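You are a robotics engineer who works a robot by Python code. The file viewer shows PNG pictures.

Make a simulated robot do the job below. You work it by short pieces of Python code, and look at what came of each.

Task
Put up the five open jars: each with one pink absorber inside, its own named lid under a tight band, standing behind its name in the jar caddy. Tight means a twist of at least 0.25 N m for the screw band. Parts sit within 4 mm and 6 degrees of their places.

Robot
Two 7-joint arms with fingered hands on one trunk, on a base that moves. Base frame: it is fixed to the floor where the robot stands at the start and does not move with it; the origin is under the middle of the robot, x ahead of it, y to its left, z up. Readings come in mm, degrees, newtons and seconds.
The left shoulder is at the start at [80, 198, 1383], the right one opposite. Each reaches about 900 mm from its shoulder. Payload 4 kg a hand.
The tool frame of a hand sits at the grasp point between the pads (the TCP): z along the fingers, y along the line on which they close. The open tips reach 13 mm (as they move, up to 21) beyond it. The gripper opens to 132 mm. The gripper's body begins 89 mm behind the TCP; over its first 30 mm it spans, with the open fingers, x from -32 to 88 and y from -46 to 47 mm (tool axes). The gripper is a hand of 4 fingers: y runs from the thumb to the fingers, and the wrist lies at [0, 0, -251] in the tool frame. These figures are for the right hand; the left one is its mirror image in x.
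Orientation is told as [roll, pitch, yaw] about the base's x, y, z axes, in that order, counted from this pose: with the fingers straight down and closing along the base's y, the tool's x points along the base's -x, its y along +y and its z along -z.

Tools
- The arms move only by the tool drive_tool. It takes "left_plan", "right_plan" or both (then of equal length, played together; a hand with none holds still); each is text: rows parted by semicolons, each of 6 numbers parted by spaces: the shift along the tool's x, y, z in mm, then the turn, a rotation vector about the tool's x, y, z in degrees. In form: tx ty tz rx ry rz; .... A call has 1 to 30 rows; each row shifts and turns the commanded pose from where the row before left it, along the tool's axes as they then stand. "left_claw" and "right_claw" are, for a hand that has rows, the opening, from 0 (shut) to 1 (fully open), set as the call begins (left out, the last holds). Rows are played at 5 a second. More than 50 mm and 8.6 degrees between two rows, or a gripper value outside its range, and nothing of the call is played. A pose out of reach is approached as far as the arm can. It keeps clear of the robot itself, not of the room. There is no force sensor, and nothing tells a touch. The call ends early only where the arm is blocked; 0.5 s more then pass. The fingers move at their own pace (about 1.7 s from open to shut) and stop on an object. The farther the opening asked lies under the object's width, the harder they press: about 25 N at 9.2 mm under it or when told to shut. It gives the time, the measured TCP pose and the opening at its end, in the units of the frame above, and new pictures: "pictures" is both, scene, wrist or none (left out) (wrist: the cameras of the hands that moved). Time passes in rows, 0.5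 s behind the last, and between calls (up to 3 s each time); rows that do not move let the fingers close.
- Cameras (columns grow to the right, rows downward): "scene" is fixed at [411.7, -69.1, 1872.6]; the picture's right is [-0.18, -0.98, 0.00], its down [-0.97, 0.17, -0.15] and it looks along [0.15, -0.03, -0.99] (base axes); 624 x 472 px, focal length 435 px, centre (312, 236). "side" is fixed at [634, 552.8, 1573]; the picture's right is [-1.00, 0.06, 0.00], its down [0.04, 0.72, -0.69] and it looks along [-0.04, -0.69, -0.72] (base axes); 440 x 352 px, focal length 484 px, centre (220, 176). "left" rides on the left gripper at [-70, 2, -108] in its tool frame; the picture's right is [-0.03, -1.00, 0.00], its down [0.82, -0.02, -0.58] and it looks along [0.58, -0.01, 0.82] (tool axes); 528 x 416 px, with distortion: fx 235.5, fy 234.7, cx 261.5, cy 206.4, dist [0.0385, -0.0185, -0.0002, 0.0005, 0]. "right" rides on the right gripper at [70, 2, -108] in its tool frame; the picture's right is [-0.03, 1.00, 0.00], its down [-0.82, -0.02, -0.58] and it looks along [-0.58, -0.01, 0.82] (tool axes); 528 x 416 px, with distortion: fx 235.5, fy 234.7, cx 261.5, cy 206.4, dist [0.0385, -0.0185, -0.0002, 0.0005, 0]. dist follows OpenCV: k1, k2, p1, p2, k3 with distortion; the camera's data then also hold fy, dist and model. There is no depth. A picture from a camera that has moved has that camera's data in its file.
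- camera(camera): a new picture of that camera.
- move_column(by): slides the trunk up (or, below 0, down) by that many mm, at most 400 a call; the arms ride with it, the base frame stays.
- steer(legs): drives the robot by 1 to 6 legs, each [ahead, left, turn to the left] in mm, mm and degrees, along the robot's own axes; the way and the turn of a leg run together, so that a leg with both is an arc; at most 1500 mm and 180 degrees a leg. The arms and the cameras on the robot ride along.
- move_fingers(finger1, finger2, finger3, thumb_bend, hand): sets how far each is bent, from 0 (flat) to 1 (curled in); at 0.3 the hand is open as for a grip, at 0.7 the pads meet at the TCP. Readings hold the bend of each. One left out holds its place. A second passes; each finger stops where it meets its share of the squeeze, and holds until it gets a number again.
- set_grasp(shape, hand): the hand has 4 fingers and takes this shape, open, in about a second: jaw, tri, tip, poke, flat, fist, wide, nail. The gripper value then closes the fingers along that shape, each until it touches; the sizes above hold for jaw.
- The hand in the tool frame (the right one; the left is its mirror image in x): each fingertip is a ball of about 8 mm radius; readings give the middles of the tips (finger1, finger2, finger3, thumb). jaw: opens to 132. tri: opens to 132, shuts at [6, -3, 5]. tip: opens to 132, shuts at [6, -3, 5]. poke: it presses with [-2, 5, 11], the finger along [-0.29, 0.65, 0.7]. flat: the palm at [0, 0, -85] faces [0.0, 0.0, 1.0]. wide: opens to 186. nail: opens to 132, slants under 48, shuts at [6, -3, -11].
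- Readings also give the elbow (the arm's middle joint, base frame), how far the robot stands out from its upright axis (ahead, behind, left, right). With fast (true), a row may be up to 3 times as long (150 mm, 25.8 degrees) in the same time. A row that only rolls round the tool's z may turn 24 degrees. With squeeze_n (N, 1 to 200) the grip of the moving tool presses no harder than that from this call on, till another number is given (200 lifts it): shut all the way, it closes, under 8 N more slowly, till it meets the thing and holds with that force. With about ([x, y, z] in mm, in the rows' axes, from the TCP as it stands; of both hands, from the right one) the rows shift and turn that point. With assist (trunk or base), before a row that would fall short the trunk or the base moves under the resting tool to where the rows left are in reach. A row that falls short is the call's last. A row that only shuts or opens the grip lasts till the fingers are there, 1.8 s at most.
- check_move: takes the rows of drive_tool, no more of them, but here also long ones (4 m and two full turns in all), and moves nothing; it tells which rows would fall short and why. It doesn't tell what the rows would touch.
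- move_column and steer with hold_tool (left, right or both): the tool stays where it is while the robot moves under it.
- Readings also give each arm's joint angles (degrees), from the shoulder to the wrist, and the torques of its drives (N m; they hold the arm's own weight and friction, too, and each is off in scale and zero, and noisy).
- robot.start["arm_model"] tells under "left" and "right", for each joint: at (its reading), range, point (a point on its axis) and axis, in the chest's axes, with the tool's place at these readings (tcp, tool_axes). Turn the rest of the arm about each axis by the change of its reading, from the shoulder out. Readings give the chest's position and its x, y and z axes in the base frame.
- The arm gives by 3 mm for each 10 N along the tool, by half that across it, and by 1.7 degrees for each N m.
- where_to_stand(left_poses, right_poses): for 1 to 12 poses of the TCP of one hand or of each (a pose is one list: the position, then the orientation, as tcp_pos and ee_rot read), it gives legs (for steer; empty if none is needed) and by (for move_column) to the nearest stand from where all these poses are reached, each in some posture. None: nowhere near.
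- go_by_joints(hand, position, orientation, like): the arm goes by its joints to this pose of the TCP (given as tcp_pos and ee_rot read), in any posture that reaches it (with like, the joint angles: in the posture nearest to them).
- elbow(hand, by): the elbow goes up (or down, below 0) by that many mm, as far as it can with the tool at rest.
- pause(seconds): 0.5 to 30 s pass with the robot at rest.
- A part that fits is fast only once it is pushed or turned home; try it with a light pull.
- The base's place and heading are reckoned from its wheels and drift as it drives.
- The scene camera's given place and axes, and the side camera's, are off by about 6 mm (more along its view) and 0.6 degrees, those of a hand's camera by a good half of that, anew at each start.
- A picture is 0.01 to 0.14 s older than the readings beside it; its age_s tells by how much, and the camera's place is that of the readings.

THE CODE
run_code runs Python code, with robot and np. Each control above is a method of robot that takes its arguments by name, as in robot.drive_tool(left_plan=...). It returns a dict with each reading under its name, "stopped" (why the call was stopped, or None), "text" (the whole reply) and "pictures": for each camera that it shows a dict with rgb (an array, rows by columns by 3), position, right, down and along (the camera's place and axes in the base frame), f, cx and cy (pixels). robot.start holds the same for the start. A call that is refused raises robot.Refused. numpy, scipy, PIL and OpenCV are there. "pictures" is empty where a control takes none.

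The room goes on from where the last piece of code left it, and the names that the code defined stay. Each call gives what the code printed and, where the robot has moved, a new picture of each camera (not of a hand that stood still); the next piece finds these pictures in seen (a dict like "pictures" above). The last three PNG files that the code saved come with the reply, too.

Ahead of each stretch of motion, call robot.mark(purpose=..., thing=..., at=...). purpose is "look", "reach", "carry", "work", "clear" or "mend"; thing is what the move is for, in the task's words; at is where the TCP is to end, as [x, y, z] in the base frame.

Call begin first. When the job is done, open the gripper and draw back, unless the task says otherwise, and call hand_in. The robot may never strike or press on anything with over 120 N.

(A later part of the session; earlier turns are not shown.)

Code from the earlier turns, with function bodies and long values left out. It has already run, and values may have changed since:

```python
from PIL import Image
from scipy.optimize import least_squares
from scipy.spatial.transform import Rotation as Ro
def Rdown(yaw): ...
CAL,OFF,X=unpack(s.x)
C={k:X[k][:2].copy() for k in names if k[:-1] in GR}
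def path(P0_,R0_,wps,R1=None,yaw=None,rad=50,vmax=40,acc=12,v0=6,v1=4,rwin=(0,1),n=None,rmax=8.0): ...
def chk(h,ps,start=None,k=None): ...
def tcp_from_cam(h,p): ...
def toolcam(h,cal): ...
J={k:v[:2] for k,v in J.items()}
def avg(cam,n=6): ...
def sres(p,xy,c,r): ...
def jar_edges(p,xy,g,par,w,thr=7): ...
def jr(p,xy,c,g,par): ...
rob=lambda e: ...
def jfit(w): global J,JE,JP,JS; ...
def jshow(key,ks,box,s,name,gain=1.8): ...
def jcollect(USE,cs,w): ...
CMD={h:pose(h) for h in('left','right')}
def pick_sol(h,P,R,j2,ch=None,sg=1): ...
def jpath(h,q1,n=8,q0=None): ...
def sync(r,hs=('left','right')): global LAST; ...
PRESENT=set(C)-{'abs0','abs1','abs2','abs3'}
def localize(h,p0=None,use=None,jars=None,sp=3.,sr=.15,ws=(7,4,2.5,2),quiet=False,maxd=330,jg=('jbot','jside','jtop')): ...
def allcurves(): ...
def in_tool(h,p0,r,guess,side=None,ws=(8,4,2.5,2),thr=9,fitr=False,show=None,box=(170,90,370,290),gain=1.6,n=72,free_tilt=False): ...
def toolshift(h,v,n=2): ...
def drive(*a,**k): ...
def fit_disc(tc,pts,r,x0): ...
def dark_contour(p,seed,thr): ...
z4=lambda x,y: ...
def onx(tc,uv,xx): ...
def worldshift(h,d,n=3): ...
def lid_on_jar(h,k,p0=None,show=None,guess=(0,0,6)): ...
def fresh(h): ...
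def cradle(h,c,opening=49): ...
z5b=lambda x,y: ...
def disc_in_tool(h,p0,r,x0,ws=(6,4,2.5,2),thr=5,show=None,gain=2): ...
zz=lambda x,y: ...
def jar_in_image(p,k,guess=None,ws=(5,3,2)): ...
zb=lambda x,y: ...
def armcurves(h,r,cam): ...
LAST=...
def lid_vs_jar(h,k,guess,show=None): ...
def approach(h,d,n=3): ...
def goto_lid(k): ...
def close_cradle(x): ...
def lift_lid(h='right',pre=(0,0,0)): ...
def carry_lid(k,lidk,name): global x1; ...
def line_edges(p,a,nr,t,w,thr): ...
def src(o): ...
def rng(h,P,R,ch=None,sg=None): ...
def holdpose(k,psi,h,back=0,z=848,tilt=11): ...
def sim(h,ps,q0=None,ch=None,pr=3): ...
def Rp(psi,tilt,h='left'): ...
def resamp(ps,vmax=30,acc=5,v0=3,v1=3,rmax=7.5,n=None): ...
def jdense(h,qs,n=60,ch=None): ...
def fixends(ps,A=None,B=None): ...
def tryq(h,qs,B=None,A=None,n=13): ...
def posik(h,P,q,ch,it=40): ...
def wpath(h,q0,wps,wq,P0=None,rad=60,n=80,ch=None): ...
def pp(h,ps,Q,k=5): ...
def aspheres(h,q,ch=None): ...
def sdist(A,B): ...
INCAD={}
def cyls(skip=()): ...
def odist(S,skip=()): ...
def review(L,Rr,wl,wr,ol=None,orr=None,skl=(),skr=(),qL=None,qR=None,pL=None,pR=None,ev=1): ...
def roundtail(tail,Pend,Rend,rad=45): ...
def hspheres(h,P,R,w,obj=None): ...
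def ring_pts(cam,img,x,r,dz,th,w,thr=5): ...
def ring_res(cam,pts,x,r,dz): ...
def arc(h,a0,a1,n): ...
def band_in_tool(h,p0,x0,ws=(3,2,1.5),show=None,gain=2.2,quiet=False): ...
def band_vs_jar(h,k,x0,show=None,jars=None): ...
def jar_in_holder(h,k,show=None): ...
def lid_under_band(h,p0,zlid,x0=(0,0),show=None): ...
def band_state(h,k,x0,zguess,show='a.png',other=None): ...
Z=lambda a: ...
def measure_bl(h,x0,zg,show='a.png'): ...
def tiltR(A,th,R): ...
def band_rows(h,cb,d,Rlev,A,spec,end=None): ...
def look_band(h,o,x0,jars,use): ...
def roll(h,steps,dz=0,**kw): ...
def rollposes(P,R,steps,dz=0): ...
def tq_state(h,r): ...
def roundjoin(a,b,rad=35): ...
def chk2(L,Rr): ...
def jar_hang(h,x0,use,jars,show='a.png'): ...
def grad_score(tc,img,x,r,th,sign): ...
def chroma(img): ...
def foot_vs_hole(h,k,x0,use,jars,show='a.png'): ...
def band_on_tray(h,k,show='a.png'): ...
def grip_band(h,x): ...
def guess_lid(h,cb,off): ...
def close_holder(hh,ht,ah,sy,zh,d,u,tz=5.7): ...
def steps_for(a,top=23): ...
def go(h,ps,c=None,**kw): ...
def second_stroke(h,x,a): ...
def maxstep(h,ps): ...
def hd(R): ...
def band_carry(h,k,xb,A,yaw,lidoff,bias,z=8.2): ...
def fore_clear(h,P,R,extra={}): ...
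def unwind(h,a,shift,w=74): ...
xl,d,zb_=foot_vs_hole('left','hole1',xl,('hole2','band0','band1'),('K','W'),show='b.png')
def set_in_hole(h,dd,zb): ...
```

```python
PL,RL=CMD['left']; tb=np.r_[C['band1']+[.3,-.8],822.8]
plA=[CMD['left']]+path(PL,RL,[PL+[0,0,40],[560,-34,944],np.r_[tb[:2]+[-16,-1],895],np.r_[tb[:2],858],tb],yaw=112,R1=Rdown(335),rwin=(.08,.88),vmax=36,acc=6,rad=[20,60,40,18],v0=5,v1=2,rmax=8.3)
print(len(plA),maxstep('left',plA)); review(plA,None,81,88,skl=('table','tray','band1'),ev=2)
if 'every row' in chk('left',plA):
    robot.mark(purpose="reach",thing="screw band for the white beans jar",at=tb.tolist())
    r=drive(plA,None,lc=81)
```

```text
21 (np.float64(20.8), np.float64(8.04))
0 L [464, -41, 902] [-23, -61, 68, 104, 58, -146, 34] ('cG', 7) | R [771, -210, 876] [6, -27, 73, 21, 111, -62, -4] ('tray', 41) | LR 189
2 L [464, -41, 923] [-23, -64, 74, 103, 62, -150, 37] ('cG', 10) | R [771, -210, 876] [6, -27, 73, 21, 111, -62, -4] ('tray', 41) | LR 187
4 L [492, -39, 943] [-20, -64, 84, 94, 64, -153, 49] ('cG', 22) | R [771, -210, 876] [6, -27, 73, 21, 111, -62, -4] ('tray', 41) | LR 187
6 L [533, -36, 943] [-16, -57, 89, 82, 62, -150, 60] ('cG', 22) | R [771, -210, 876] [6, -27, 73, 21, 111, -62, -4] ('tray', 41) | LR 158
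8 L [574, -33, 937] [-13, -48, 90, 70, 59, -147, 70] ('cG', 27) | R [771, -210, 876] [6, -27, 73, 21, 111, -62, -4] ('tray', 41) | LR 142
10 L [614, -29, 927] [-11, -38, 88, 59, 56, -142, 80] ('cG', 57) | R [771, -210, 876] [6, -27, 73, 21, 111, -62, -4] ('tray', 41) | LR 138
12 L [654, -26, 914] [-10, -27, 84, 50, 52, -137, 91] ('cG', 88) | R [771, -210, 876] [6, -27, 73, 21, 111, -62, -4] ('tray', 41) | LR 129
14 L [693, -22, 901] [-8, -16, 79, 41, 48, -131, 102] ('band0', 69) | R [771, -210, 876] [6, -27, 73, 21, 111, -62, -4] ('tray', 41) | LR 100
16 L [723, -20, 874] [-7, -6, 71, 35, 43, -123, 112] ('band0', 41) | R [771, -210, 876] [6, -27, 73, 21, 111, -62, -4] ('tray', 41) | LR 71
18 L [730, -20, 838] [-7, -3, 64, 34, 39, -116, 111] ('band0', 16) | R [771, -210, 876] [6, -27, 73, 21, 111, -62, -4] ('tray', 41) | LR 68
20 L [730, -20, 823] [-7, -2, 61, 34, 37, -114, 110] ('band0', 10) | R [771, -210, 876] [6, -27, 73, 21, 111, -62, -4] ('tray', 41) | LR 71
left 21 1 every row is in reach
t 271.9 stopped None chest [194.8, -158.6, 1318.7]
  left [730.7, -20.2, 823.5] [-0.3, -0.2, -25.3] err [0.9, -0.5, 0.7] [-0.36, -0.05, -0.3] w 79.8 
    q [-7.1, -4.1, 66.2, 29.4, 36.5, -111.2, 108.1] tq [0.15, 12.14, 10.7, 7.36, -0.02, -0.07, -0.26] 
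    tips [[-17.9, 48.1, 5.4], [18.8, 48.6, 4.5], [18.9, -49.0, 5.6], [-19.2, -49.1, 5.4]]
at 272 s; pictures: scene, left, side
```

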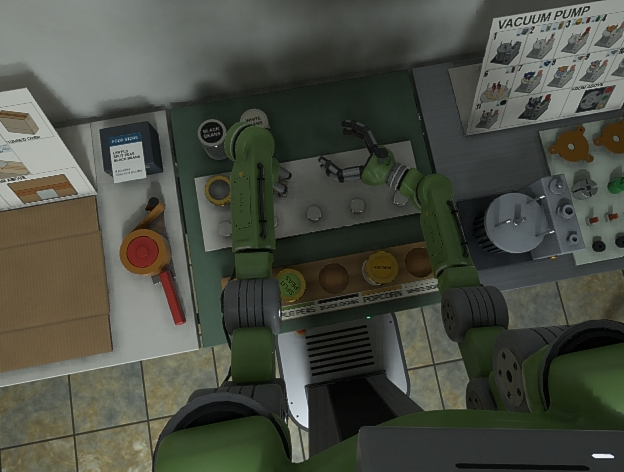

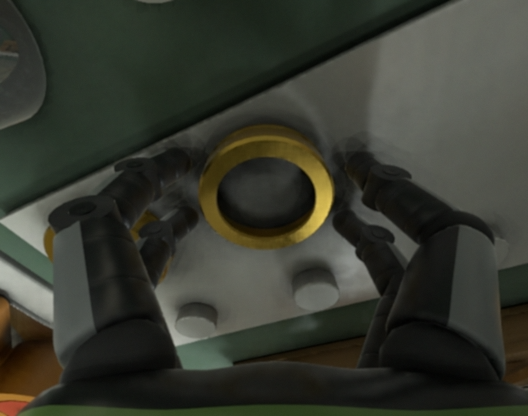

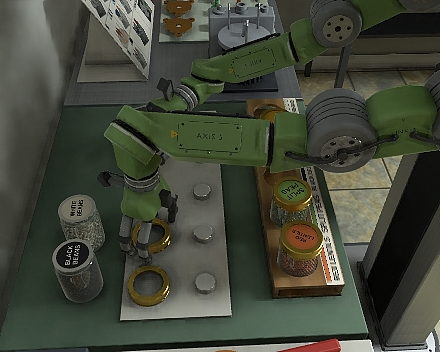

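```python
xl=band_on_tray('left','band1')
```

```text
left true tcp [730.4 -19.8 822.7] rot [ -0.35  -0.18 -25.43] true-read [ 0.04  0.48  0.79 -0.02  0.01 -0.11] true-cmd [ 0.5 -0.1 -0.1] sd [0.16 0.22 0.45]
    [('band1', '', 22, 22), ('K', 'jbot', 14, 8)]
expected [ 1.1  0.5 -2.5]
left band [ 0.85  0.41 -2.75 -0.21 -0.35] res 0.094 [30, 26, 14]
at 272 s; pictures: a.png
```

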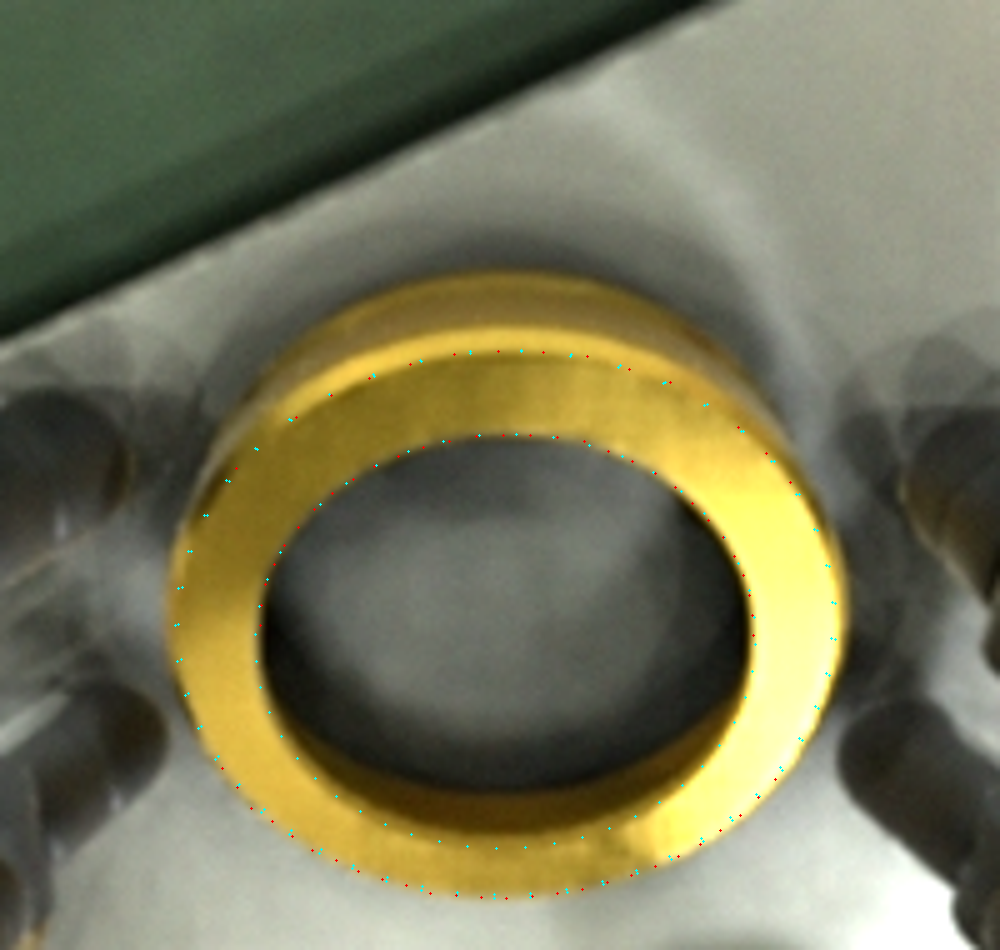

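```python
r=grip_band('left',xl)
```

```text
t 273.2 stopped None chest [194.8, -158.6, 1318.7]
  left [728.7, -19.5, 823.5] [-0.3, -0.2, -25.3] err [-0.7, -0.5, 0.1] [-0.36, -0.05, -0.3] w 58.7 
    q [-7.0, -4.7, 66.7, 29.6, 36.6, -111.4, 108.2] tq [0.09, 12.64, 11.07, 7.13, 0.08, -0.16, -0.25] 
    tips [[-17.4, 36.7, 4.7], [18.2, 37.5, 4.6], [18.4, -37.0, 5.1], [-19.5, -37.1, 4.9]]
at 273 s; pictures: scene, left, side
```

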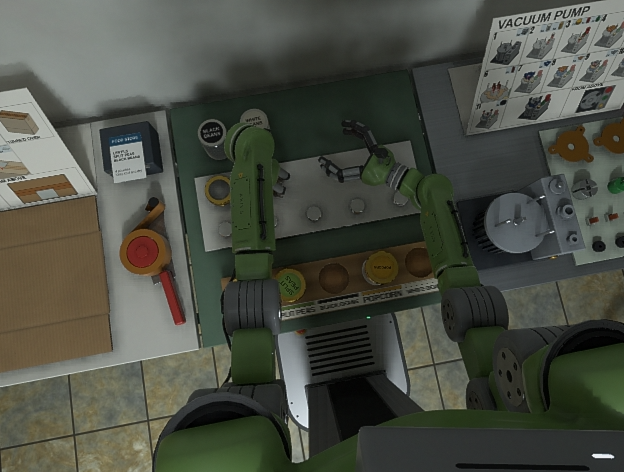

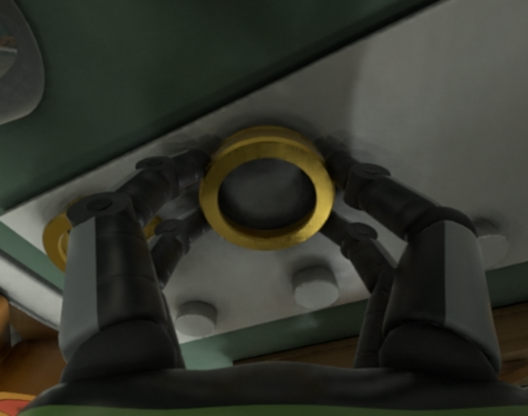

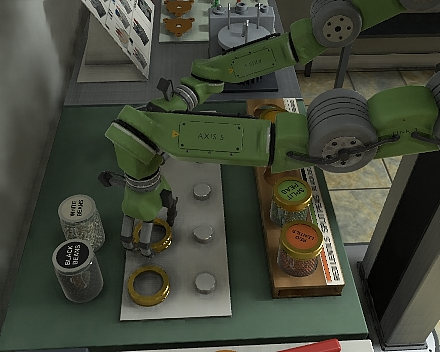

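```python
xl=band_in_tool('left',fresh('left'),[0,0,-2.5,0,0]); PRESENT.discard('band1')
A=145; plB,cb,u,Rlev,hov=band_carry('left','W',xl,A,35,[0,0],np.array([-.5,1.5,.5]),z=8.5)
psi=57; Ph,Rh=holdpose('W',psi,'right',z=847,tilt=11.5); Pt=Ph-np.array([-2.2,-1.2,.5]); Pb=Pt-Rh[:,2]*100+[0,0,8]
prB=[CMD['right']]*7+path(*CMD['right'],[Pb,Pt],R1=Rh,rwin=(0,.5),vmax=26,acc=5,rad=40,v0=3,v1=2)
print(len(plB),len(prB),maxstep('left',plB)); review(plB,prB,60,88,ol='band',skl=('table','tray'),skr=('W',)); chk2(plB,prB)
```

```text
left band [ 1.3  -0.09 -3.03 -0.45  0.02] res 0.11 [30, 26, 16]
14 20 (np.float64(23.4), np.float64(7.76))
0 L [729, -19, 830] [-7, -5, 67, 29, 37, -112, 109] ('band0', 19) | R [771, -210, 876] [6, -27, 73, 21, 111, -62, -4] ('tray', 41) | LR 74
1 L [729, -19, 842] [-7, -6, 70, 30, 38, -114, 110] ('band0', 26) | R [771, -210, 876] [6, -27, 73, 21, 111, -62, -4] ('tray', 41) | LR 72
2 L [729, -19, 860] [-7, -7, 73, 30, 40, -117, 111] ('band0', 35) | R [771, -210, 876] [6, -27, 73, 21, 111, -62, -4] ('tray', 41) | LR 71
3 L [729, -19, 884] [-7, -8, 77, 31, 42, -120, 113] ('K', 49) | R [771, -210, 876] [6, -27, 73, 21, 111, -62, -4] ('tray', 41) | LR 75
4 L [733, -19, 904] [-7, -8, 80, 29, 43, -122, 119] ('W', 51) | R [771, -210, 876] [6, -27, 73, 21, 111, -62, -4] ('tray', 41) | LR 82
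5 L [744, -20, 920] [-6, -5, 81, 26, 44, -123, 127] ('W', 43) | R [771, -210, 876] [6, -27, 73, 21, 111, -62, -4] ('tray', 41) | LR 91
6 L [759, -20, 931] [-6, -1, 80, 23, 44, -122, 135] ('W', 33) | R [771, -210, 876] [6, -27, 73, 21, 111, -62, -4] ('tray', 41) | LR 98
7 L [778, -21, 935] [-6, 4, 77, 20, 43, -120, 141] ('W', 24) | R [772, -205, 876] [6, -27, 73, 20, 111, -62, -4] ('tray', 41) | LR 96
8 L [796, -22, 935] [-5, 10, 73, 17, 42, -118, 147] ('W', 20) | R [775, -196, 876] [4, -25, 72, 20, 110, -61, -4] ('tray', 41) | LR 94
9 L [815, -23, 935] [-5, 16, 68, 14, 41, -115, 153] ('W', 18) | R [779, -183, 876] [3, -23, 71, 19, 110, -61, -5] ('tray', 41) | LR 94
10 L [834, -23, 935] [-5, 22, 63, 12, 39, -112, 159] ('W', 17) | R [785, -166, 876] [1, -20, 69, 18, 110, -60, -5] ('tray', 41) | LR 95
11 L [850, -24, 933] [-5, 27, 58, 10, 38, -109, 163] ('W', 14) | R [792, -144, 876] [-2, -16, 66, 16, 110, -59, -5] ('tray', 41) | LR 88
12 L [855, -24, 925] [-5, 29, 55, 10, 37, -107, 164] ('W', 5) | R [801, -122, 874] [-4, -10, 62, 14, 110, -59, -5] ('tray', 39) | LR 70
13 L [856, -24, 920] [-5, 29, 54, 10, 37, -106, 163] ('W', 0) | R [811, -100, 871] [-7, -4, 57, 13, 111, -57, -7] ('tray', 36) | LR 48
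14 L [856, -24, 920] [-5, 29, 54, 10, 37, -106, 163] ('W', 0) | R [823, -80, 865] [-10, 2, 51, 12, 113, -55, -10] ('tray', 31) | LR 36
15 L [856, -24, 920] [-5, 29, 54, 10, 37, -106, 163] ('W', 0) | R [834, -62, 859] [-12, 8, 44, 11, 115, -53, -13] ('tray', 27) | LR 32
16 L [856, -24, 920] [-5, 29, 54, 10, 37, -106, 163] ('W', 0) | R [843, -49, 854] [-13, 14, 38, 10, 117, -52, -15] ('tray', 24) | LR 27
17 L [856, -24, 920] [-5, 29, 54, 10, 37, -106, 163] ('W', 0) | R [850, -38, 851] [-14, 19, 32, 10, 118, -51, -17] ('tray', 22) | LR 27
18 L [856, -24, 920] [-5, 29, 54, 10, 37, -106, 163] ('W', 0) | R [854, -32, 849] [-15, 22, 28, 10, 120, -50, -19] ('tray', 20) | LR 28
19 L [856, -24, 920] [-5, 29, 54, 10, 37, -106, 163] ('W', 0) | R [856, -28, 847] [-15, 24, 25, 10, 120, -50, -20] ('tray', 19) | LR 29
20 1 ['every row is in reach']
at 273 s; pictures: scene, side
```

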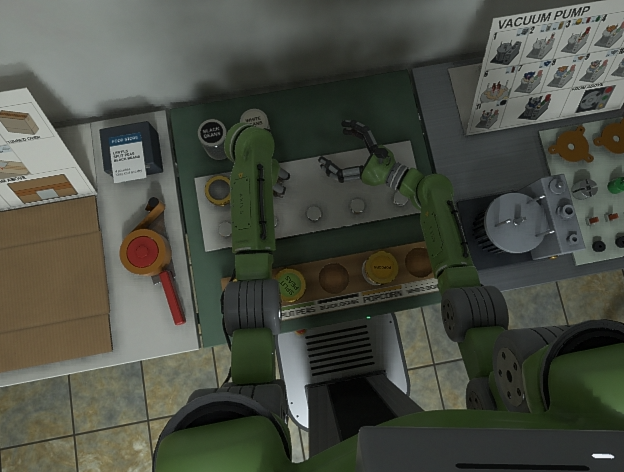

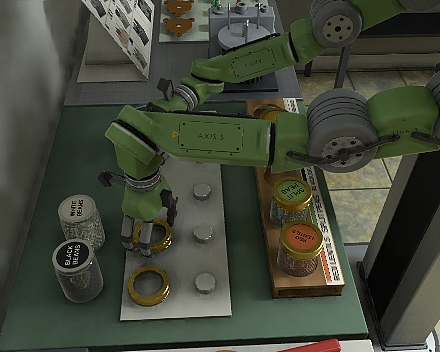

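```python
prB=prB[3:]
review(plB,prB,60,88,ol='band',skl=('table','tray'),skr=('W',),ev=2)
robot.mark(purpose="carry",thing="screw band for the white beans jar",at=hov.tolist())
r=drive(plB,prB)
```

```text
0 L [729, -19, 830] [-7, -5, 67, 29, 37, -112, 109] ('band0', 19) | R [771, -210, 876] [6, -27, 73, 21, 111, -62, -4] ('tray', 41) | LR 74
2 L [729, -19, 860] [-7, -7, 73, 30, 40, -117, 111] ('band0', 35) | R [771, -210, 876] [6, -27, 73, 21, 111, -62, -4] ('tray', 41) | LR 71
4 L [733, -19, 904] [-7, -8, 80, 29, 43, -122, 119] ('W', 51) | R [772, -205, 876] [6, -27, 73, 20, 111, -62, -4] ('tray', 41) | LR 78
6 L [759, -20, 931] [-6, -1, 80, 23, 44, -122, 135] ('W', 33) | R [779, -183, 876] [3, -23, 71, 19, 110, -61, -5] ('tray', 41) | LR 76
8 L [796, -22, 935] [-5, 10, 73, 17, 42, -118, 147] ('W', 20) | R [792, -144, 876] [-2, -16, 66, 16, 110, -59, -5] ('tray', 41) | LR 51
10 L [834, -23, 935] [-5, 22, 63, 12, 39, -112, 159] ('W', 17) | R [811, -100, 871] [-7, -4, 57, 13, 111, -57, -7] ('tray', 36) | LR 45
12 L [855, -24, 925] [-5, 29, 55, 10, 37, -107, 164] ('W', 5) | R [834, -62, 859] [-12, 8, 44, 11, 115, -53, -13] ('tray', 27) | LR 35
14 L [856, -24, 920] [-5, 29, 54, 10, 37, -106, 163] ('W', 0) | R [850, -38, 851] [-14, 19, 32, 10, 118, -51, -17] ('tray', 22) | LR 27
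16 L [856, -24, 920] [-5, 29, 54, 10, 37, -106, 163] ('W', 0) | R [856, -28, 847] [-15, 24, 25, 10, 120, -50, -20] ('tray', 19) | LR 29
t 277.8 stopped None chest [196.3, -158.1, 1314.3]
  left [854.6, -24.8, 922.3] [-6.7, -2.3, 34.9] err [-1.1, -0.5, 2.2] [-0.15, 0.0, -0.24] w 58.3 
    q [-4.5, 27.3, 55.2, 13.1, 38.6, -108.7, 164.4] tq [-0.05, 17.48, 11.68, 7.17, 0.06, -0.01, -0.27] 
    tips [[-17.4, 36.7, 4.7], [18.2, 37.5, 4.6], [18.4, -37.0, 5.1], [-19.5, -37.1, 4.9]]
  right [855.4, -28.4, 847.8] [0.5, 78.6, -122.5] err [-0.9, -0.1, 0.3] [0.03, -0.14, 0.01] w 88.0 
    q [-15.4, 21.0, 29.2, 10.8, 118.7, -49.6, -18.0] tq [0.02, 10.86, 9.74, 7.54, 0.55, -0.33, 0.04] 
    tips [[18.8, 52.3, 4.8], [-18.0, 49.8, 5.5], [-18.0, -52.1, 4.7], [18.9, -51.9, 4.8]]
at 278 s; pictures: scene, right, left, side
```

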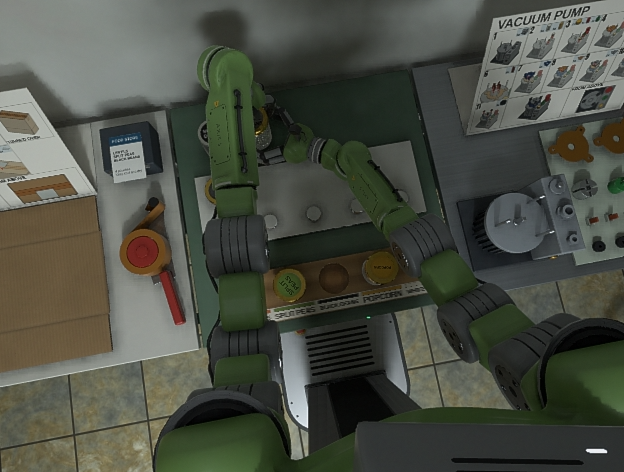

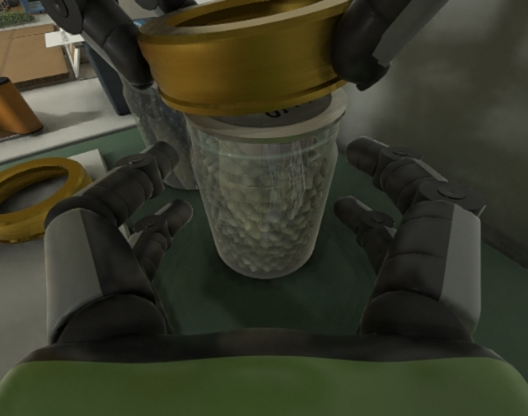

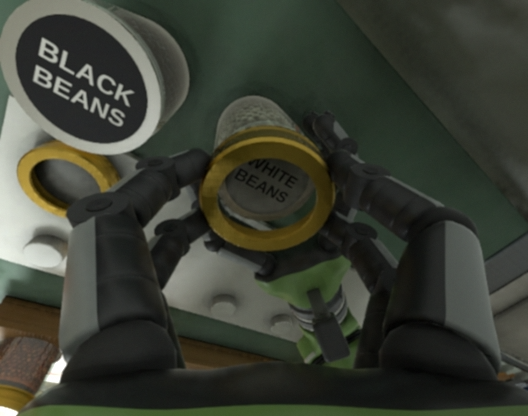

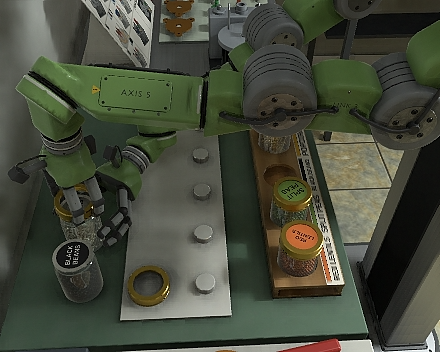

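```python
ah,sd_y,zh=jar_in_holder('right','W','b.png')
xl,lb,cb,d=measure_bl('left',xl,guess_lid('left',cb,u*1.4+[0,0,8.5]))
p0=fresh('left'); T,p,e=localize('left',p0,jg=('jbot','jside'),use=('band0',)); cj=jar_in_image(p,'W'); print('lid-jar',((T+tcp_from_cam('left',p0)[1]@lb)-np.r_[cj,897.7]).round(1))
```

```text
right tcp [853.2 -28.4 847.6] jar ahead 4.5 side(tool y) 1.3 true-cmd [-3.1 -0.2  0.1]
left band [ 0.88 -0.12 -4.23 -0.7  -0.6 ] res 0.12 [29, 26, 15]
 lid [ 1.1  -1.19 24.23 -6.74  2.3 ] res 0.09 34 free tilt diff [-0.7  1.5] | band bottom - lid (base) [-1.49  2.09 10.74] band lean [-5.8  3.3]
left true tcp [854.7 -22.4 923.3] rot [-6.71 -2.33 34.68] true-read [-0.35  1.22  1.07  0.05  0.01 -0.07] true-cmd [-1.   2.   3.2] sd [0.26 0.28 0.6 ]
    [('band0', '', 22, 20), ('K', 'jbot', 22, 22), ('K', 'jside', 24, 24), ('W', 'jbot', 22, 22), ('W', 'jside', 24, 24)]
 jar W [856.7 -25.5] was [856.7 -25.3] [('jbot', 22, np.float64(0.1)), ('jside', 24, np.float64(0.13))]
lid-jar [ 0.2 -0.2  1.7]
at 278 s; pictures: b.png, a.png
```

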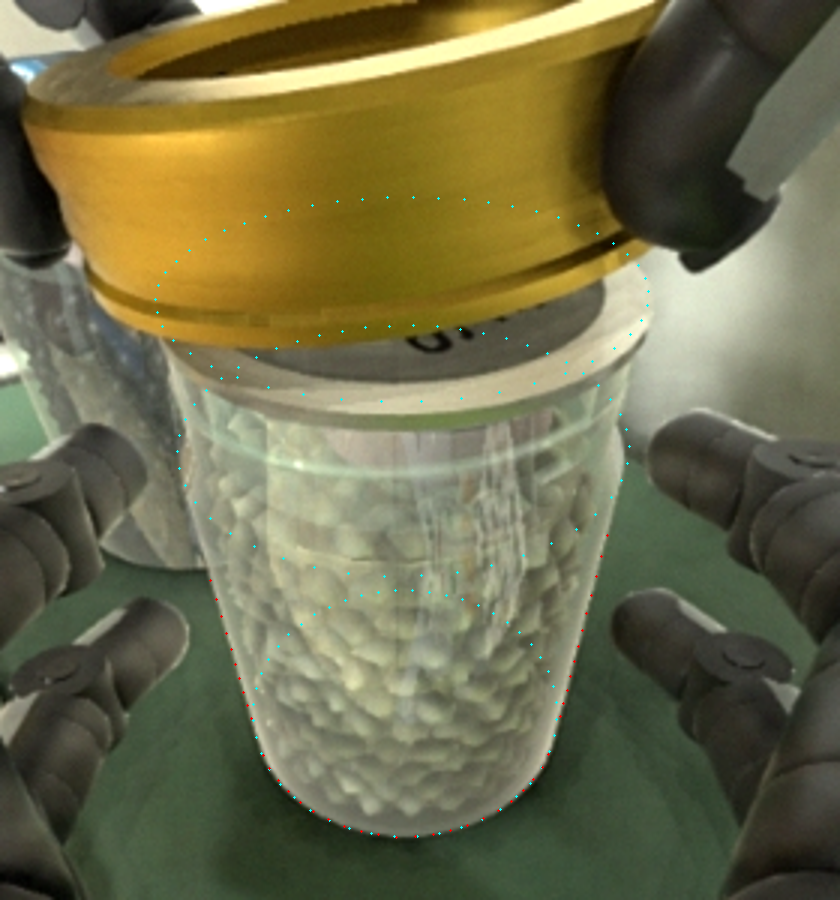

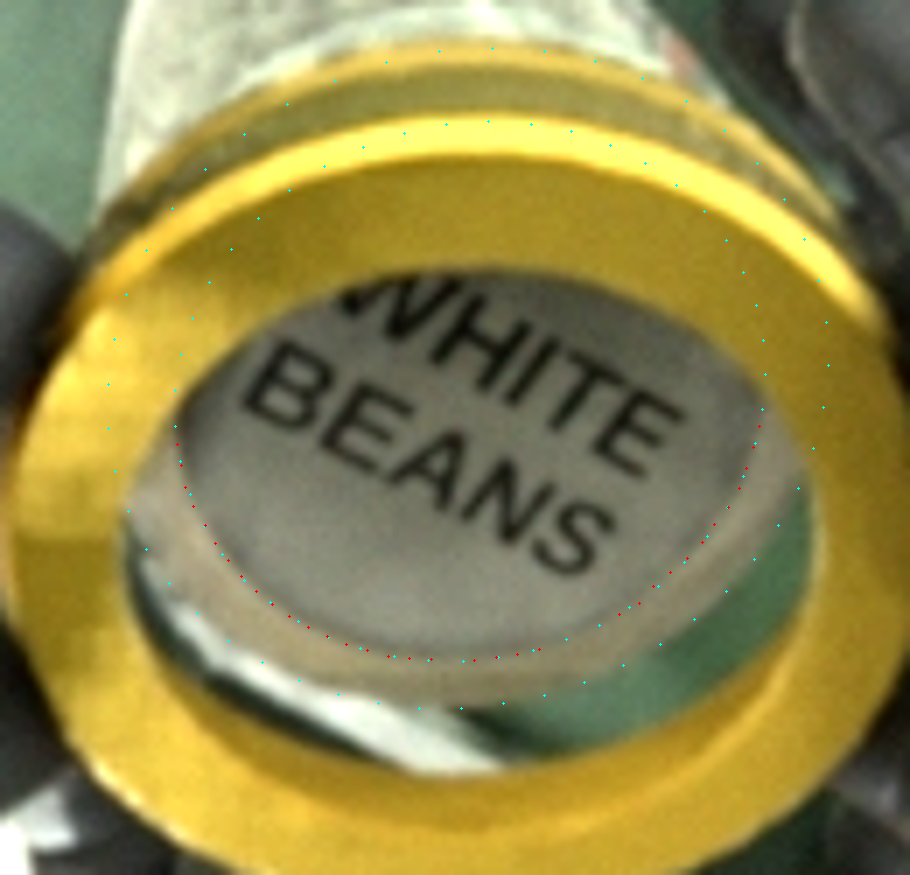

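```python
robot.mark(purpose="work",thing="white beans jar and its screw band",at=[*J['W'].tolist(),897.0])
r=close_holder('right','left',ah,sd_y*.9,zh,d,u,tz=6.0)
```

```text
t 279.1 stopped None chest [196.6, -158.2, 1314.3]
  left [856.5, -23.8, 916.2] [-6.7, -2.3, 34.9] err [0.6, 1.7, 0.8] [-0.15, 0.0, -0.24] w 57.4 
    q [-4.6, 27.8, 54.0, 13.1, 38.1, -107.7, 164.0] tq [-0.19, 17.23, 11.62, 7.45, 0.09, -0.14, -0.25] 
    tips [[-17.4, 36.7, 4.7], [18.2, 37.5, 4.6], [18.4, -37.0, 5.1], [-19.4, -35.9, 4.8]]
  right [856.5, -29.6, 847.4] [0.2, 78.6, -123.0] err [-0.7, -0.7, 0.5] [0.06, -0.09, -0.2] w 62.8 
    q [-15.3, 21.4, 28.9, 10.8, 118.7, -49.7, -18.0] tq [-0.9, 9.61, 9.45, 6.42, 0.25, -0.5, 0.02] 
    tips [[17.8, 37.6, 5.7], [-17.9, 38.6, 4.9], [-17.5, -41.2, 5.2], [18.8, -41.9, 5.3]]
at 279 s; pictures: scene, right, left, side
```

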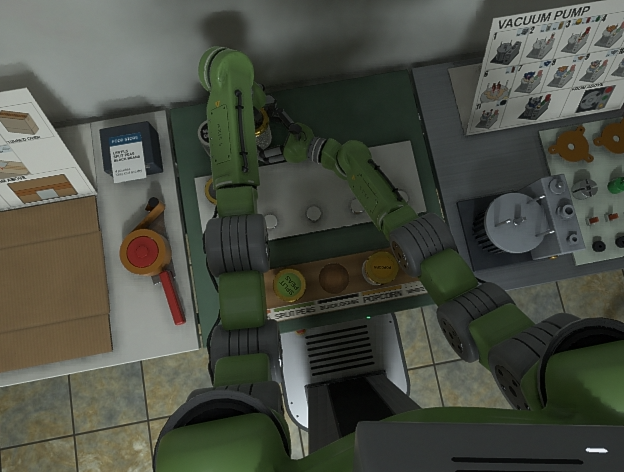

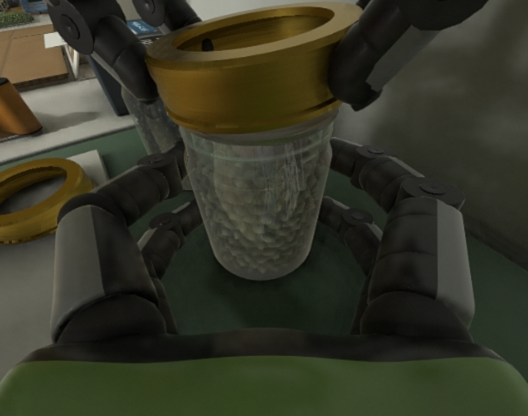

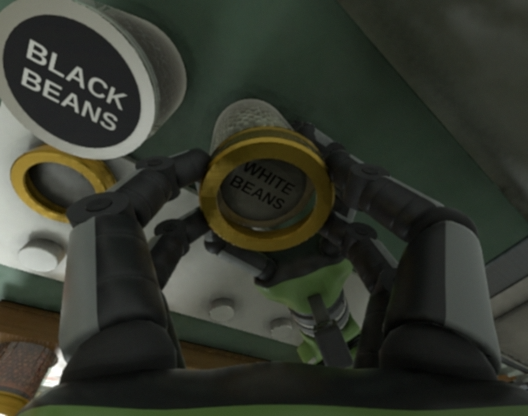

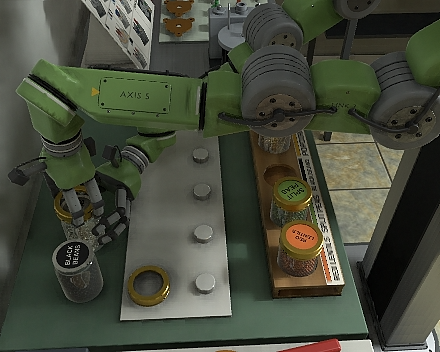

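```python
xl,lb,cb,d=measure_bl('left',xl,guess_lid('left',cb,u*1.4+[0,0,6.2]))
def lid_outer(h,lb):
    imgs=[fresh(h) for _ in range(3)]; img=np.mean([q['rgb'].astype(float) for q in imgs],0); Rm=tcp_from_cam(h,imgs[0])[1]; tc=toolcam(h,CAL)
    n=Rm.T@np.array([0,0,-1.]); tl=np.degrees([-n[1],n[0]]); x=np.r_[lb,tl]
    E1=ring_pts(tc,img,x,26.7,0,arc(h,95,265,40),1.5,3); E2=ring_pts(tc,img,x,32.55,0,arc(h,120,240,30),1.5,4)
    s=least_squares(lambda y:np.r_[ring_res(tc,E1,np.r_[y,tl],26.7,0),ring_res(tc,E2,np.r_[y,tl],32.55,0)],lb,loss='soft_l1',f_scale=.12)
    print(' lid (both edges)',s.x.round(2),len(E1),len(E2),np.abs(s.fun).mean().round(2),'d',(Rm@(cb-s.x)).round(2)); return s.x,Rm@(cb-s.x)
lb2,d2=lid_outer('left',lb)
Image.fromarray(np.clip(fresh('right')['rgb']*2.2,0,255).astype(np.uint8)).crop((120,0,400,220)).resize((1120,880),Image.BICUBIC).save('b.png')
```

```text
left band [ 1.24  0.16 -3.99 -0.45 -0.26] res 0.127 [30, 26, 15]
 lid [ 2.77  1.14 18.71 -6.75  2.31] res 0.06 41 free tilt diff [-0.1  0.1] | band bottom - lid (base) [1.27 0.62 5.33] band lean [-5.7  3.7]
 lid (both edges) [ 2.64  1.15 18.56] 40 24 0.14 d [1.18 0.52 5.18]
at 279 s; pictures: a.png, b.png
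```

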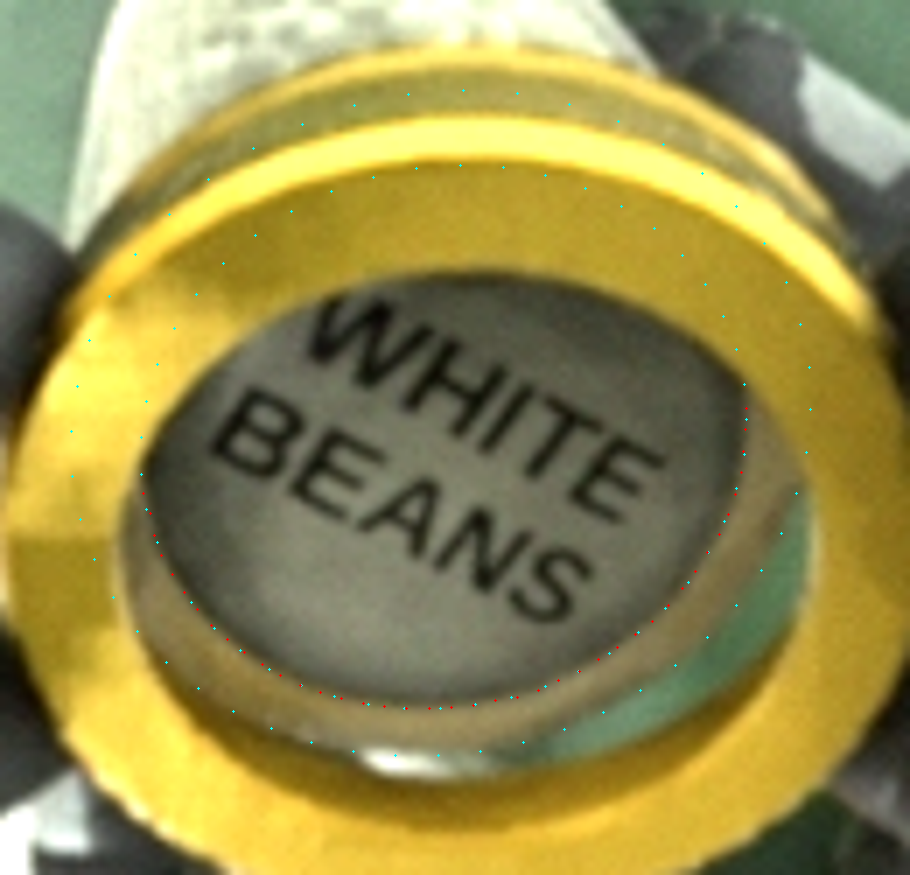

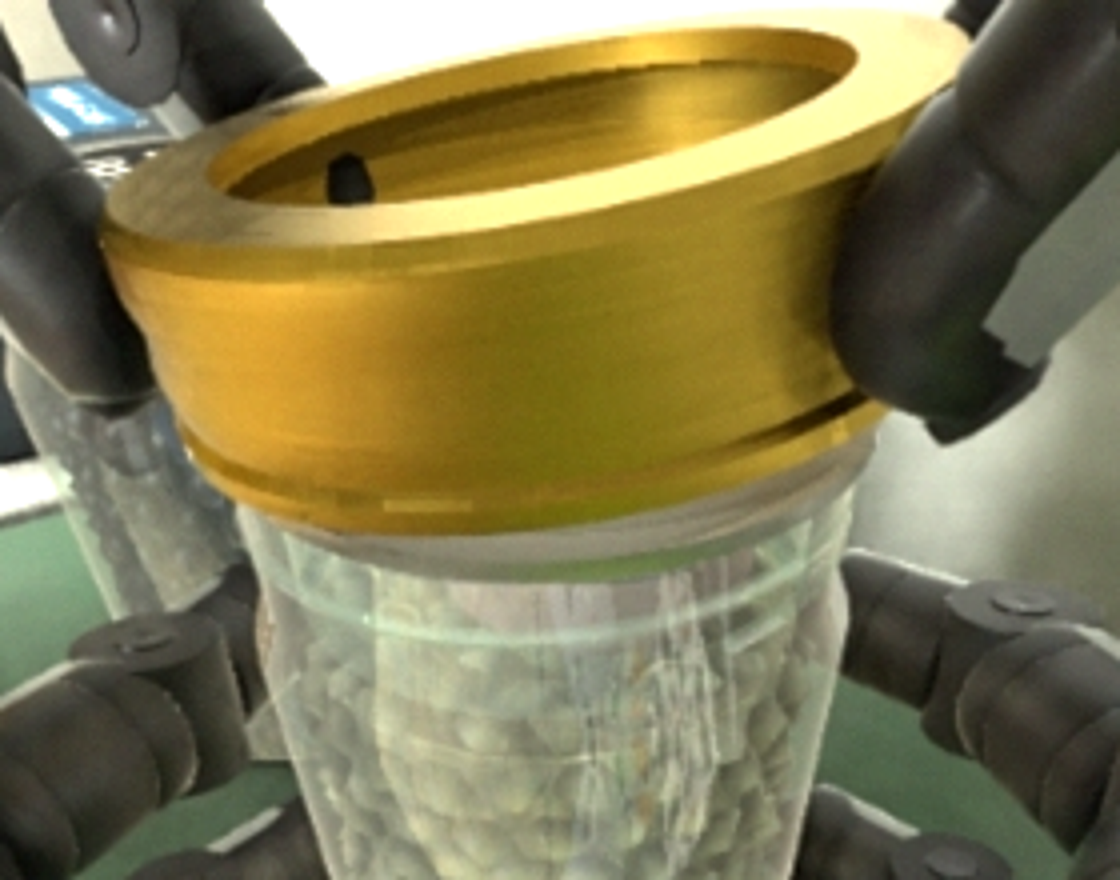

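```python
DIPW=[(1.8,5.5,7),(1.9,4.8,7),(1.9,2.4,7),(1.3,.5,7),(.5,-1.5,7),(.1,-3.5,6),(-.1,-5.2,3.5),(-.1,-7,1),(-.1,-9,0),(-.1,-11.5,0)]
pl=band_rows('left',cb,(d+d2)/2,Rlev,A,DIPW)
if 'every row' in chk('left',pl): r=drive(pl,None,squeeze_n=16)
```

```text
left 10 1 every row is in reach
t 281.6 stopped None chest [197.6, -157.9, 1314.3]
  left [856.0, -25.6, 902.7] [-0.2, 0.0, 35.2] err [-0.1, 1.5, 4.1] [-0.16, -0.12, 0.2] w 58.4 
    q [-6.2, 39.9, 41.4, 7.7, 34.6, -107.9, 166.0] tq [-1.27, 17.36, 9.87, 6.26, 0.48, 0.66, -0.21] 
    tips [[-17.4, 36.7, 4.7], [18.2, 37.5, 4.6], [18.4, -37.0, 5.1], [-19.3, -37.0, 5.4]]
at 282 s; pictures: scene, left, side
```

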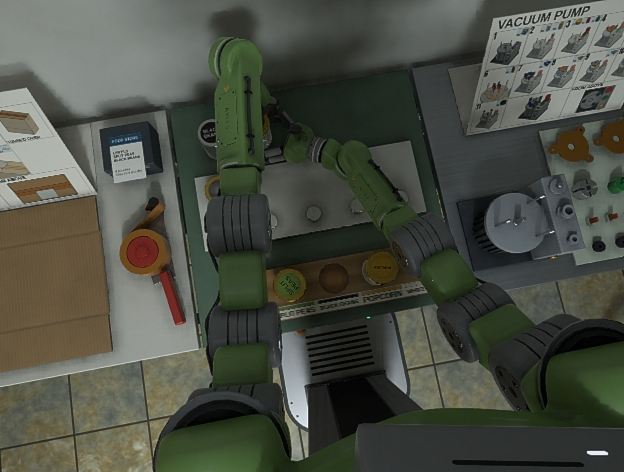

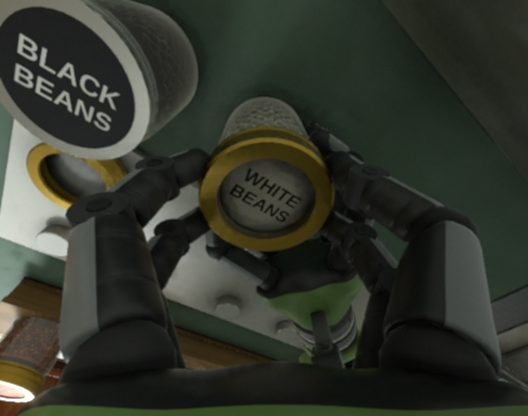

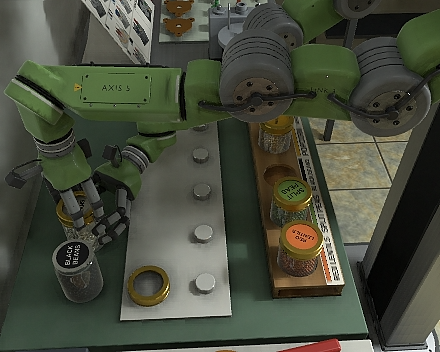

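```python
xl=look_band('left','right',xl,('K',),('band0',)); print([l for l in LAST['text'].split('\n') if 'allow' in l])
```

```text
left band [ 1.31  0.35 -3.94 -0.42 -0.27] res 0.111 [30, 24, 15]
 tcp [856.8 -24.7 904.6] band top [855.5 -25.2 908.6] lean [-0.  -0.3]
["left joints allow a turn about the tool's z of: [340.0, 0.0]"]
at 282 s; pictures: a.png
```

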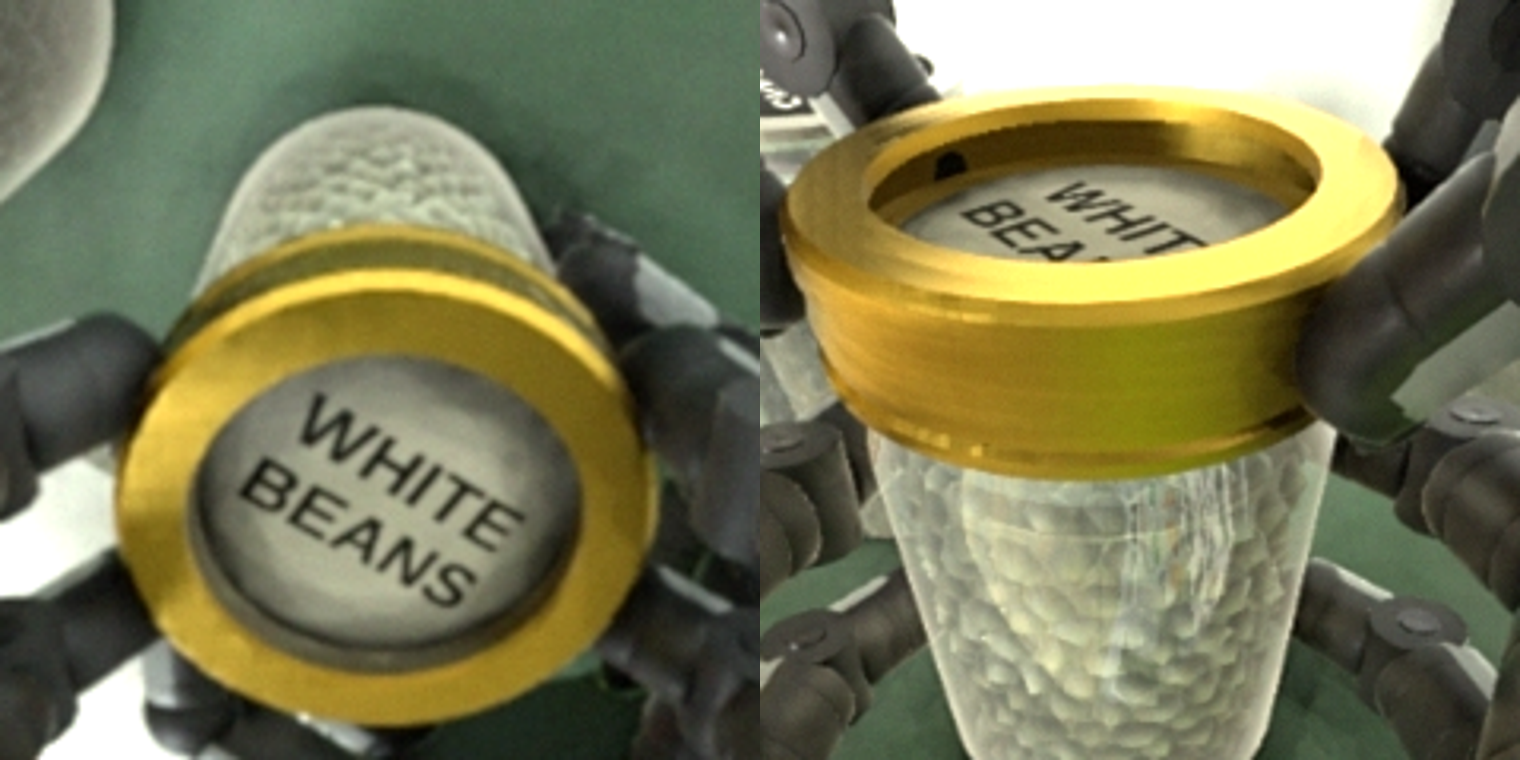

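```python
def roll_about(h,steps,c,dz,dxy=(0,0)):
    P,R=CMD[h]; c=np.r_[c[:2],0]; a=np.cumsum(steps); out=[]
    for t in a:
        Rn=R@Ro.from_euler('z',t,degrees=True).as_matrix(); out.append((P+R@c-Rn@c+np.r_[np.array(dxy)*min(1,3*t/a[-1]),dz*t/a[-1]],Rn))
    return out
try: r=go('left',roll_about('left',steps_for(332),xl*.9,-2.6,(0,.5)))
except robot.Refused as ex:
    print('refused',ex); r=go('left',rollposes(*CMD['left'],steps_for(332),dz=-2.6))
tq_state('left',r); print([l for l in r['text'].split('\n') if 'allow' in l])
```

```text
t 285.6 stopped None chest [196.9, -158.3, 1310.3]
  left [854.7, -25.7, 898.7] [-0.2, -0.1, 62.8] err [-1.1, 0.4, 2.7] [-0.0, -0.22, -0.2] w 58.5 
    q [-6.2, 43.3, 13.3, 44.7, 44.5, -125.8, -156.4] tq [-0.67, 16.7, 8.88, 6.22, 0.02, -0.23, -0.31] 
    tips [[-17.4, 36.7, 4.7], [18.2, 37.5, 4.6], [18.4, -37.0, 5.1], [-19.3, -37.0, 5.4]]
  j7 -156.4 tq7 -0.31 lag -0.2 z 898.7 w 58.5 tips x [-17.4, 18.2, 18.4, -19.3] | holder [-0.13, 10.68, 9.58, 7.46, 0.45, -0.23, -0.04] (57, 11)
["left joints allow a turn about the tool's z of: [10.0, -340.0]"]
at 286 s; pictures: scene, left, side
```

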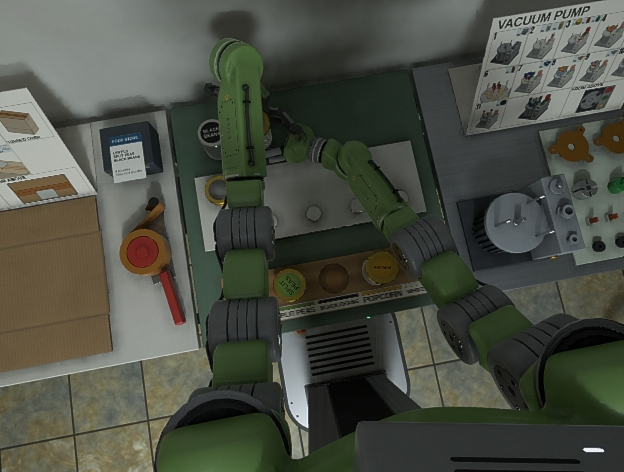

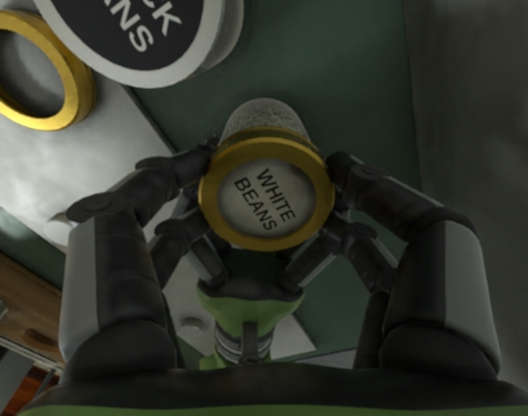

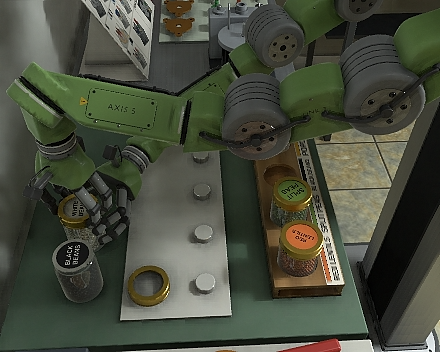

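```python
xl=look_band('left','right',xl,('K',),('band0',))
```

```text
left band [ 1.36  0.17 -3.52 -0.23  0.03] res 0.126 [29, 24, 14]
 tcp [854.8 -24.1 900.2] band top [854.  -25.2 903.7] lean [-0.1  0.2]
at 286 s; pictures: a.png
```

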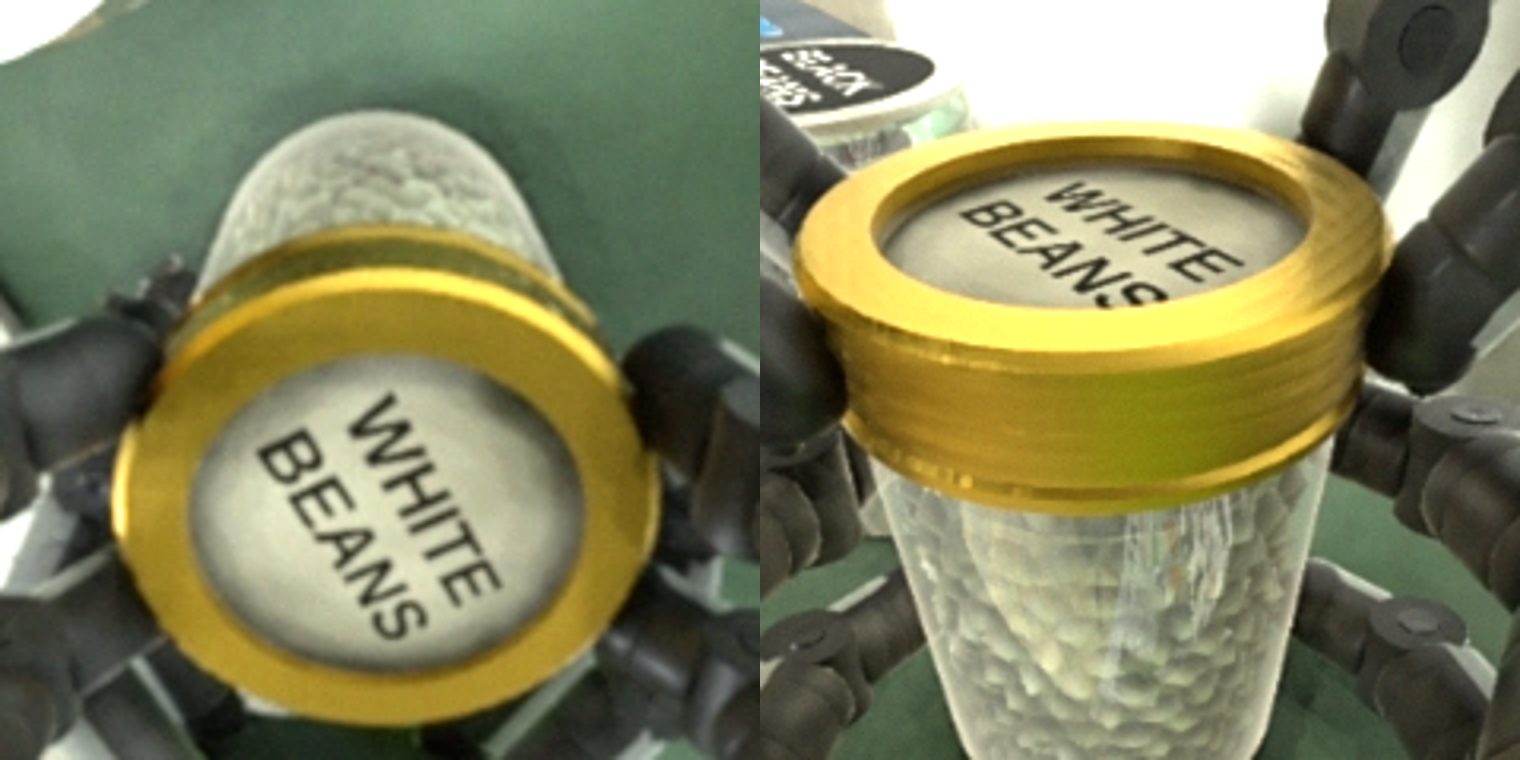

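```python
r=unwind('left',180,[-1.3,-.9,2.3])
```

```text
t 288.3 stopped None chest [197.3, -158.1, 1310.5]
  left [853.6, -26.9, 898.8] [-0.1, 0.0, -116.9] err [-0.9, 0.1, 0.5] [0.05, 0.09, 0.1] w 74.1 
    q [-6.3, 38.0, 33.9, 23.2, 39.0, -116.7, 18.6] tq [-0.01, 19.53, 10.96, 6.72, 0.06, -0.28, -0.24] 
    tips [[-18.2, 45.1, 4.4], [18.0, 44.9, 4.8], [18.4, -45.2, 5.2], [-17.6, -46.1, 5.1]]
at 288 s; pictures: scene, left, side
```

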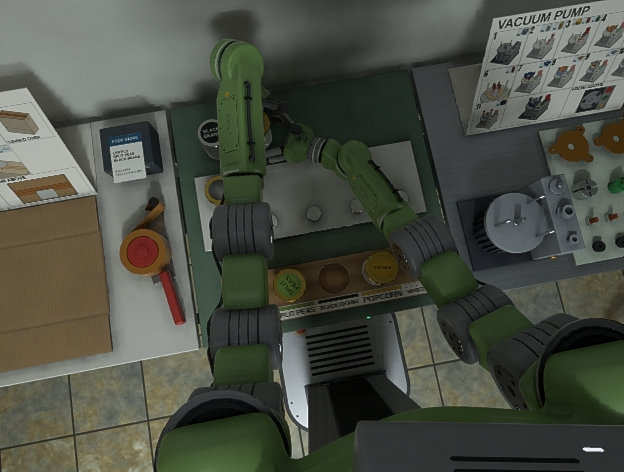

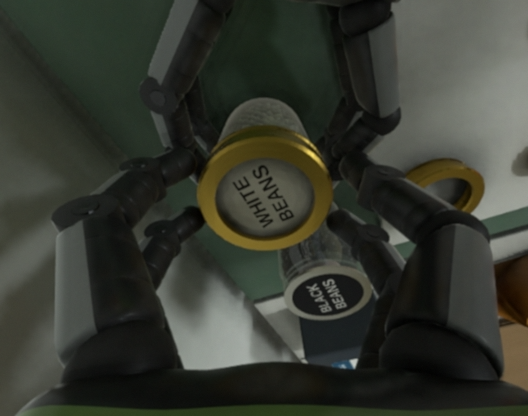

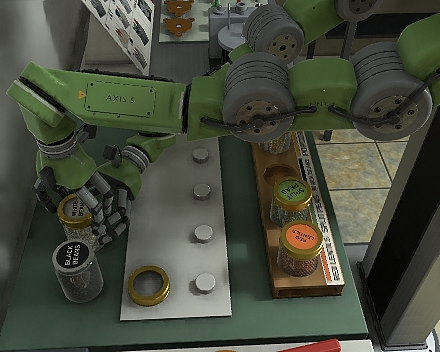

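```python
xl=band_in_tool('left',fresh('left'),[0,0,-3,0,0],ws=(4,3,2,1.5),show='b.png')
if np.linalg.norm(xl[:2])<3.5 and -6<xl[2]<0: r=second_stroke('left',xl,146)
```

```text
left band [ 1.15  0.97 -3.18  0.03 -0.22] res 0.077 [30, 26, 14]
  j7 -122.3 tq7 -0.71 lag 0.9 z 895.5 w 58.3 tips x [-18.1, 17.7, 17.7, -18.8] | holder [-1.08, 9.25, 9.32, 6.5, -0.07, -0.71, -0.05] (56, 12)
second stroke 146
at 292 s; pictures: scene, left, side, b.png
```

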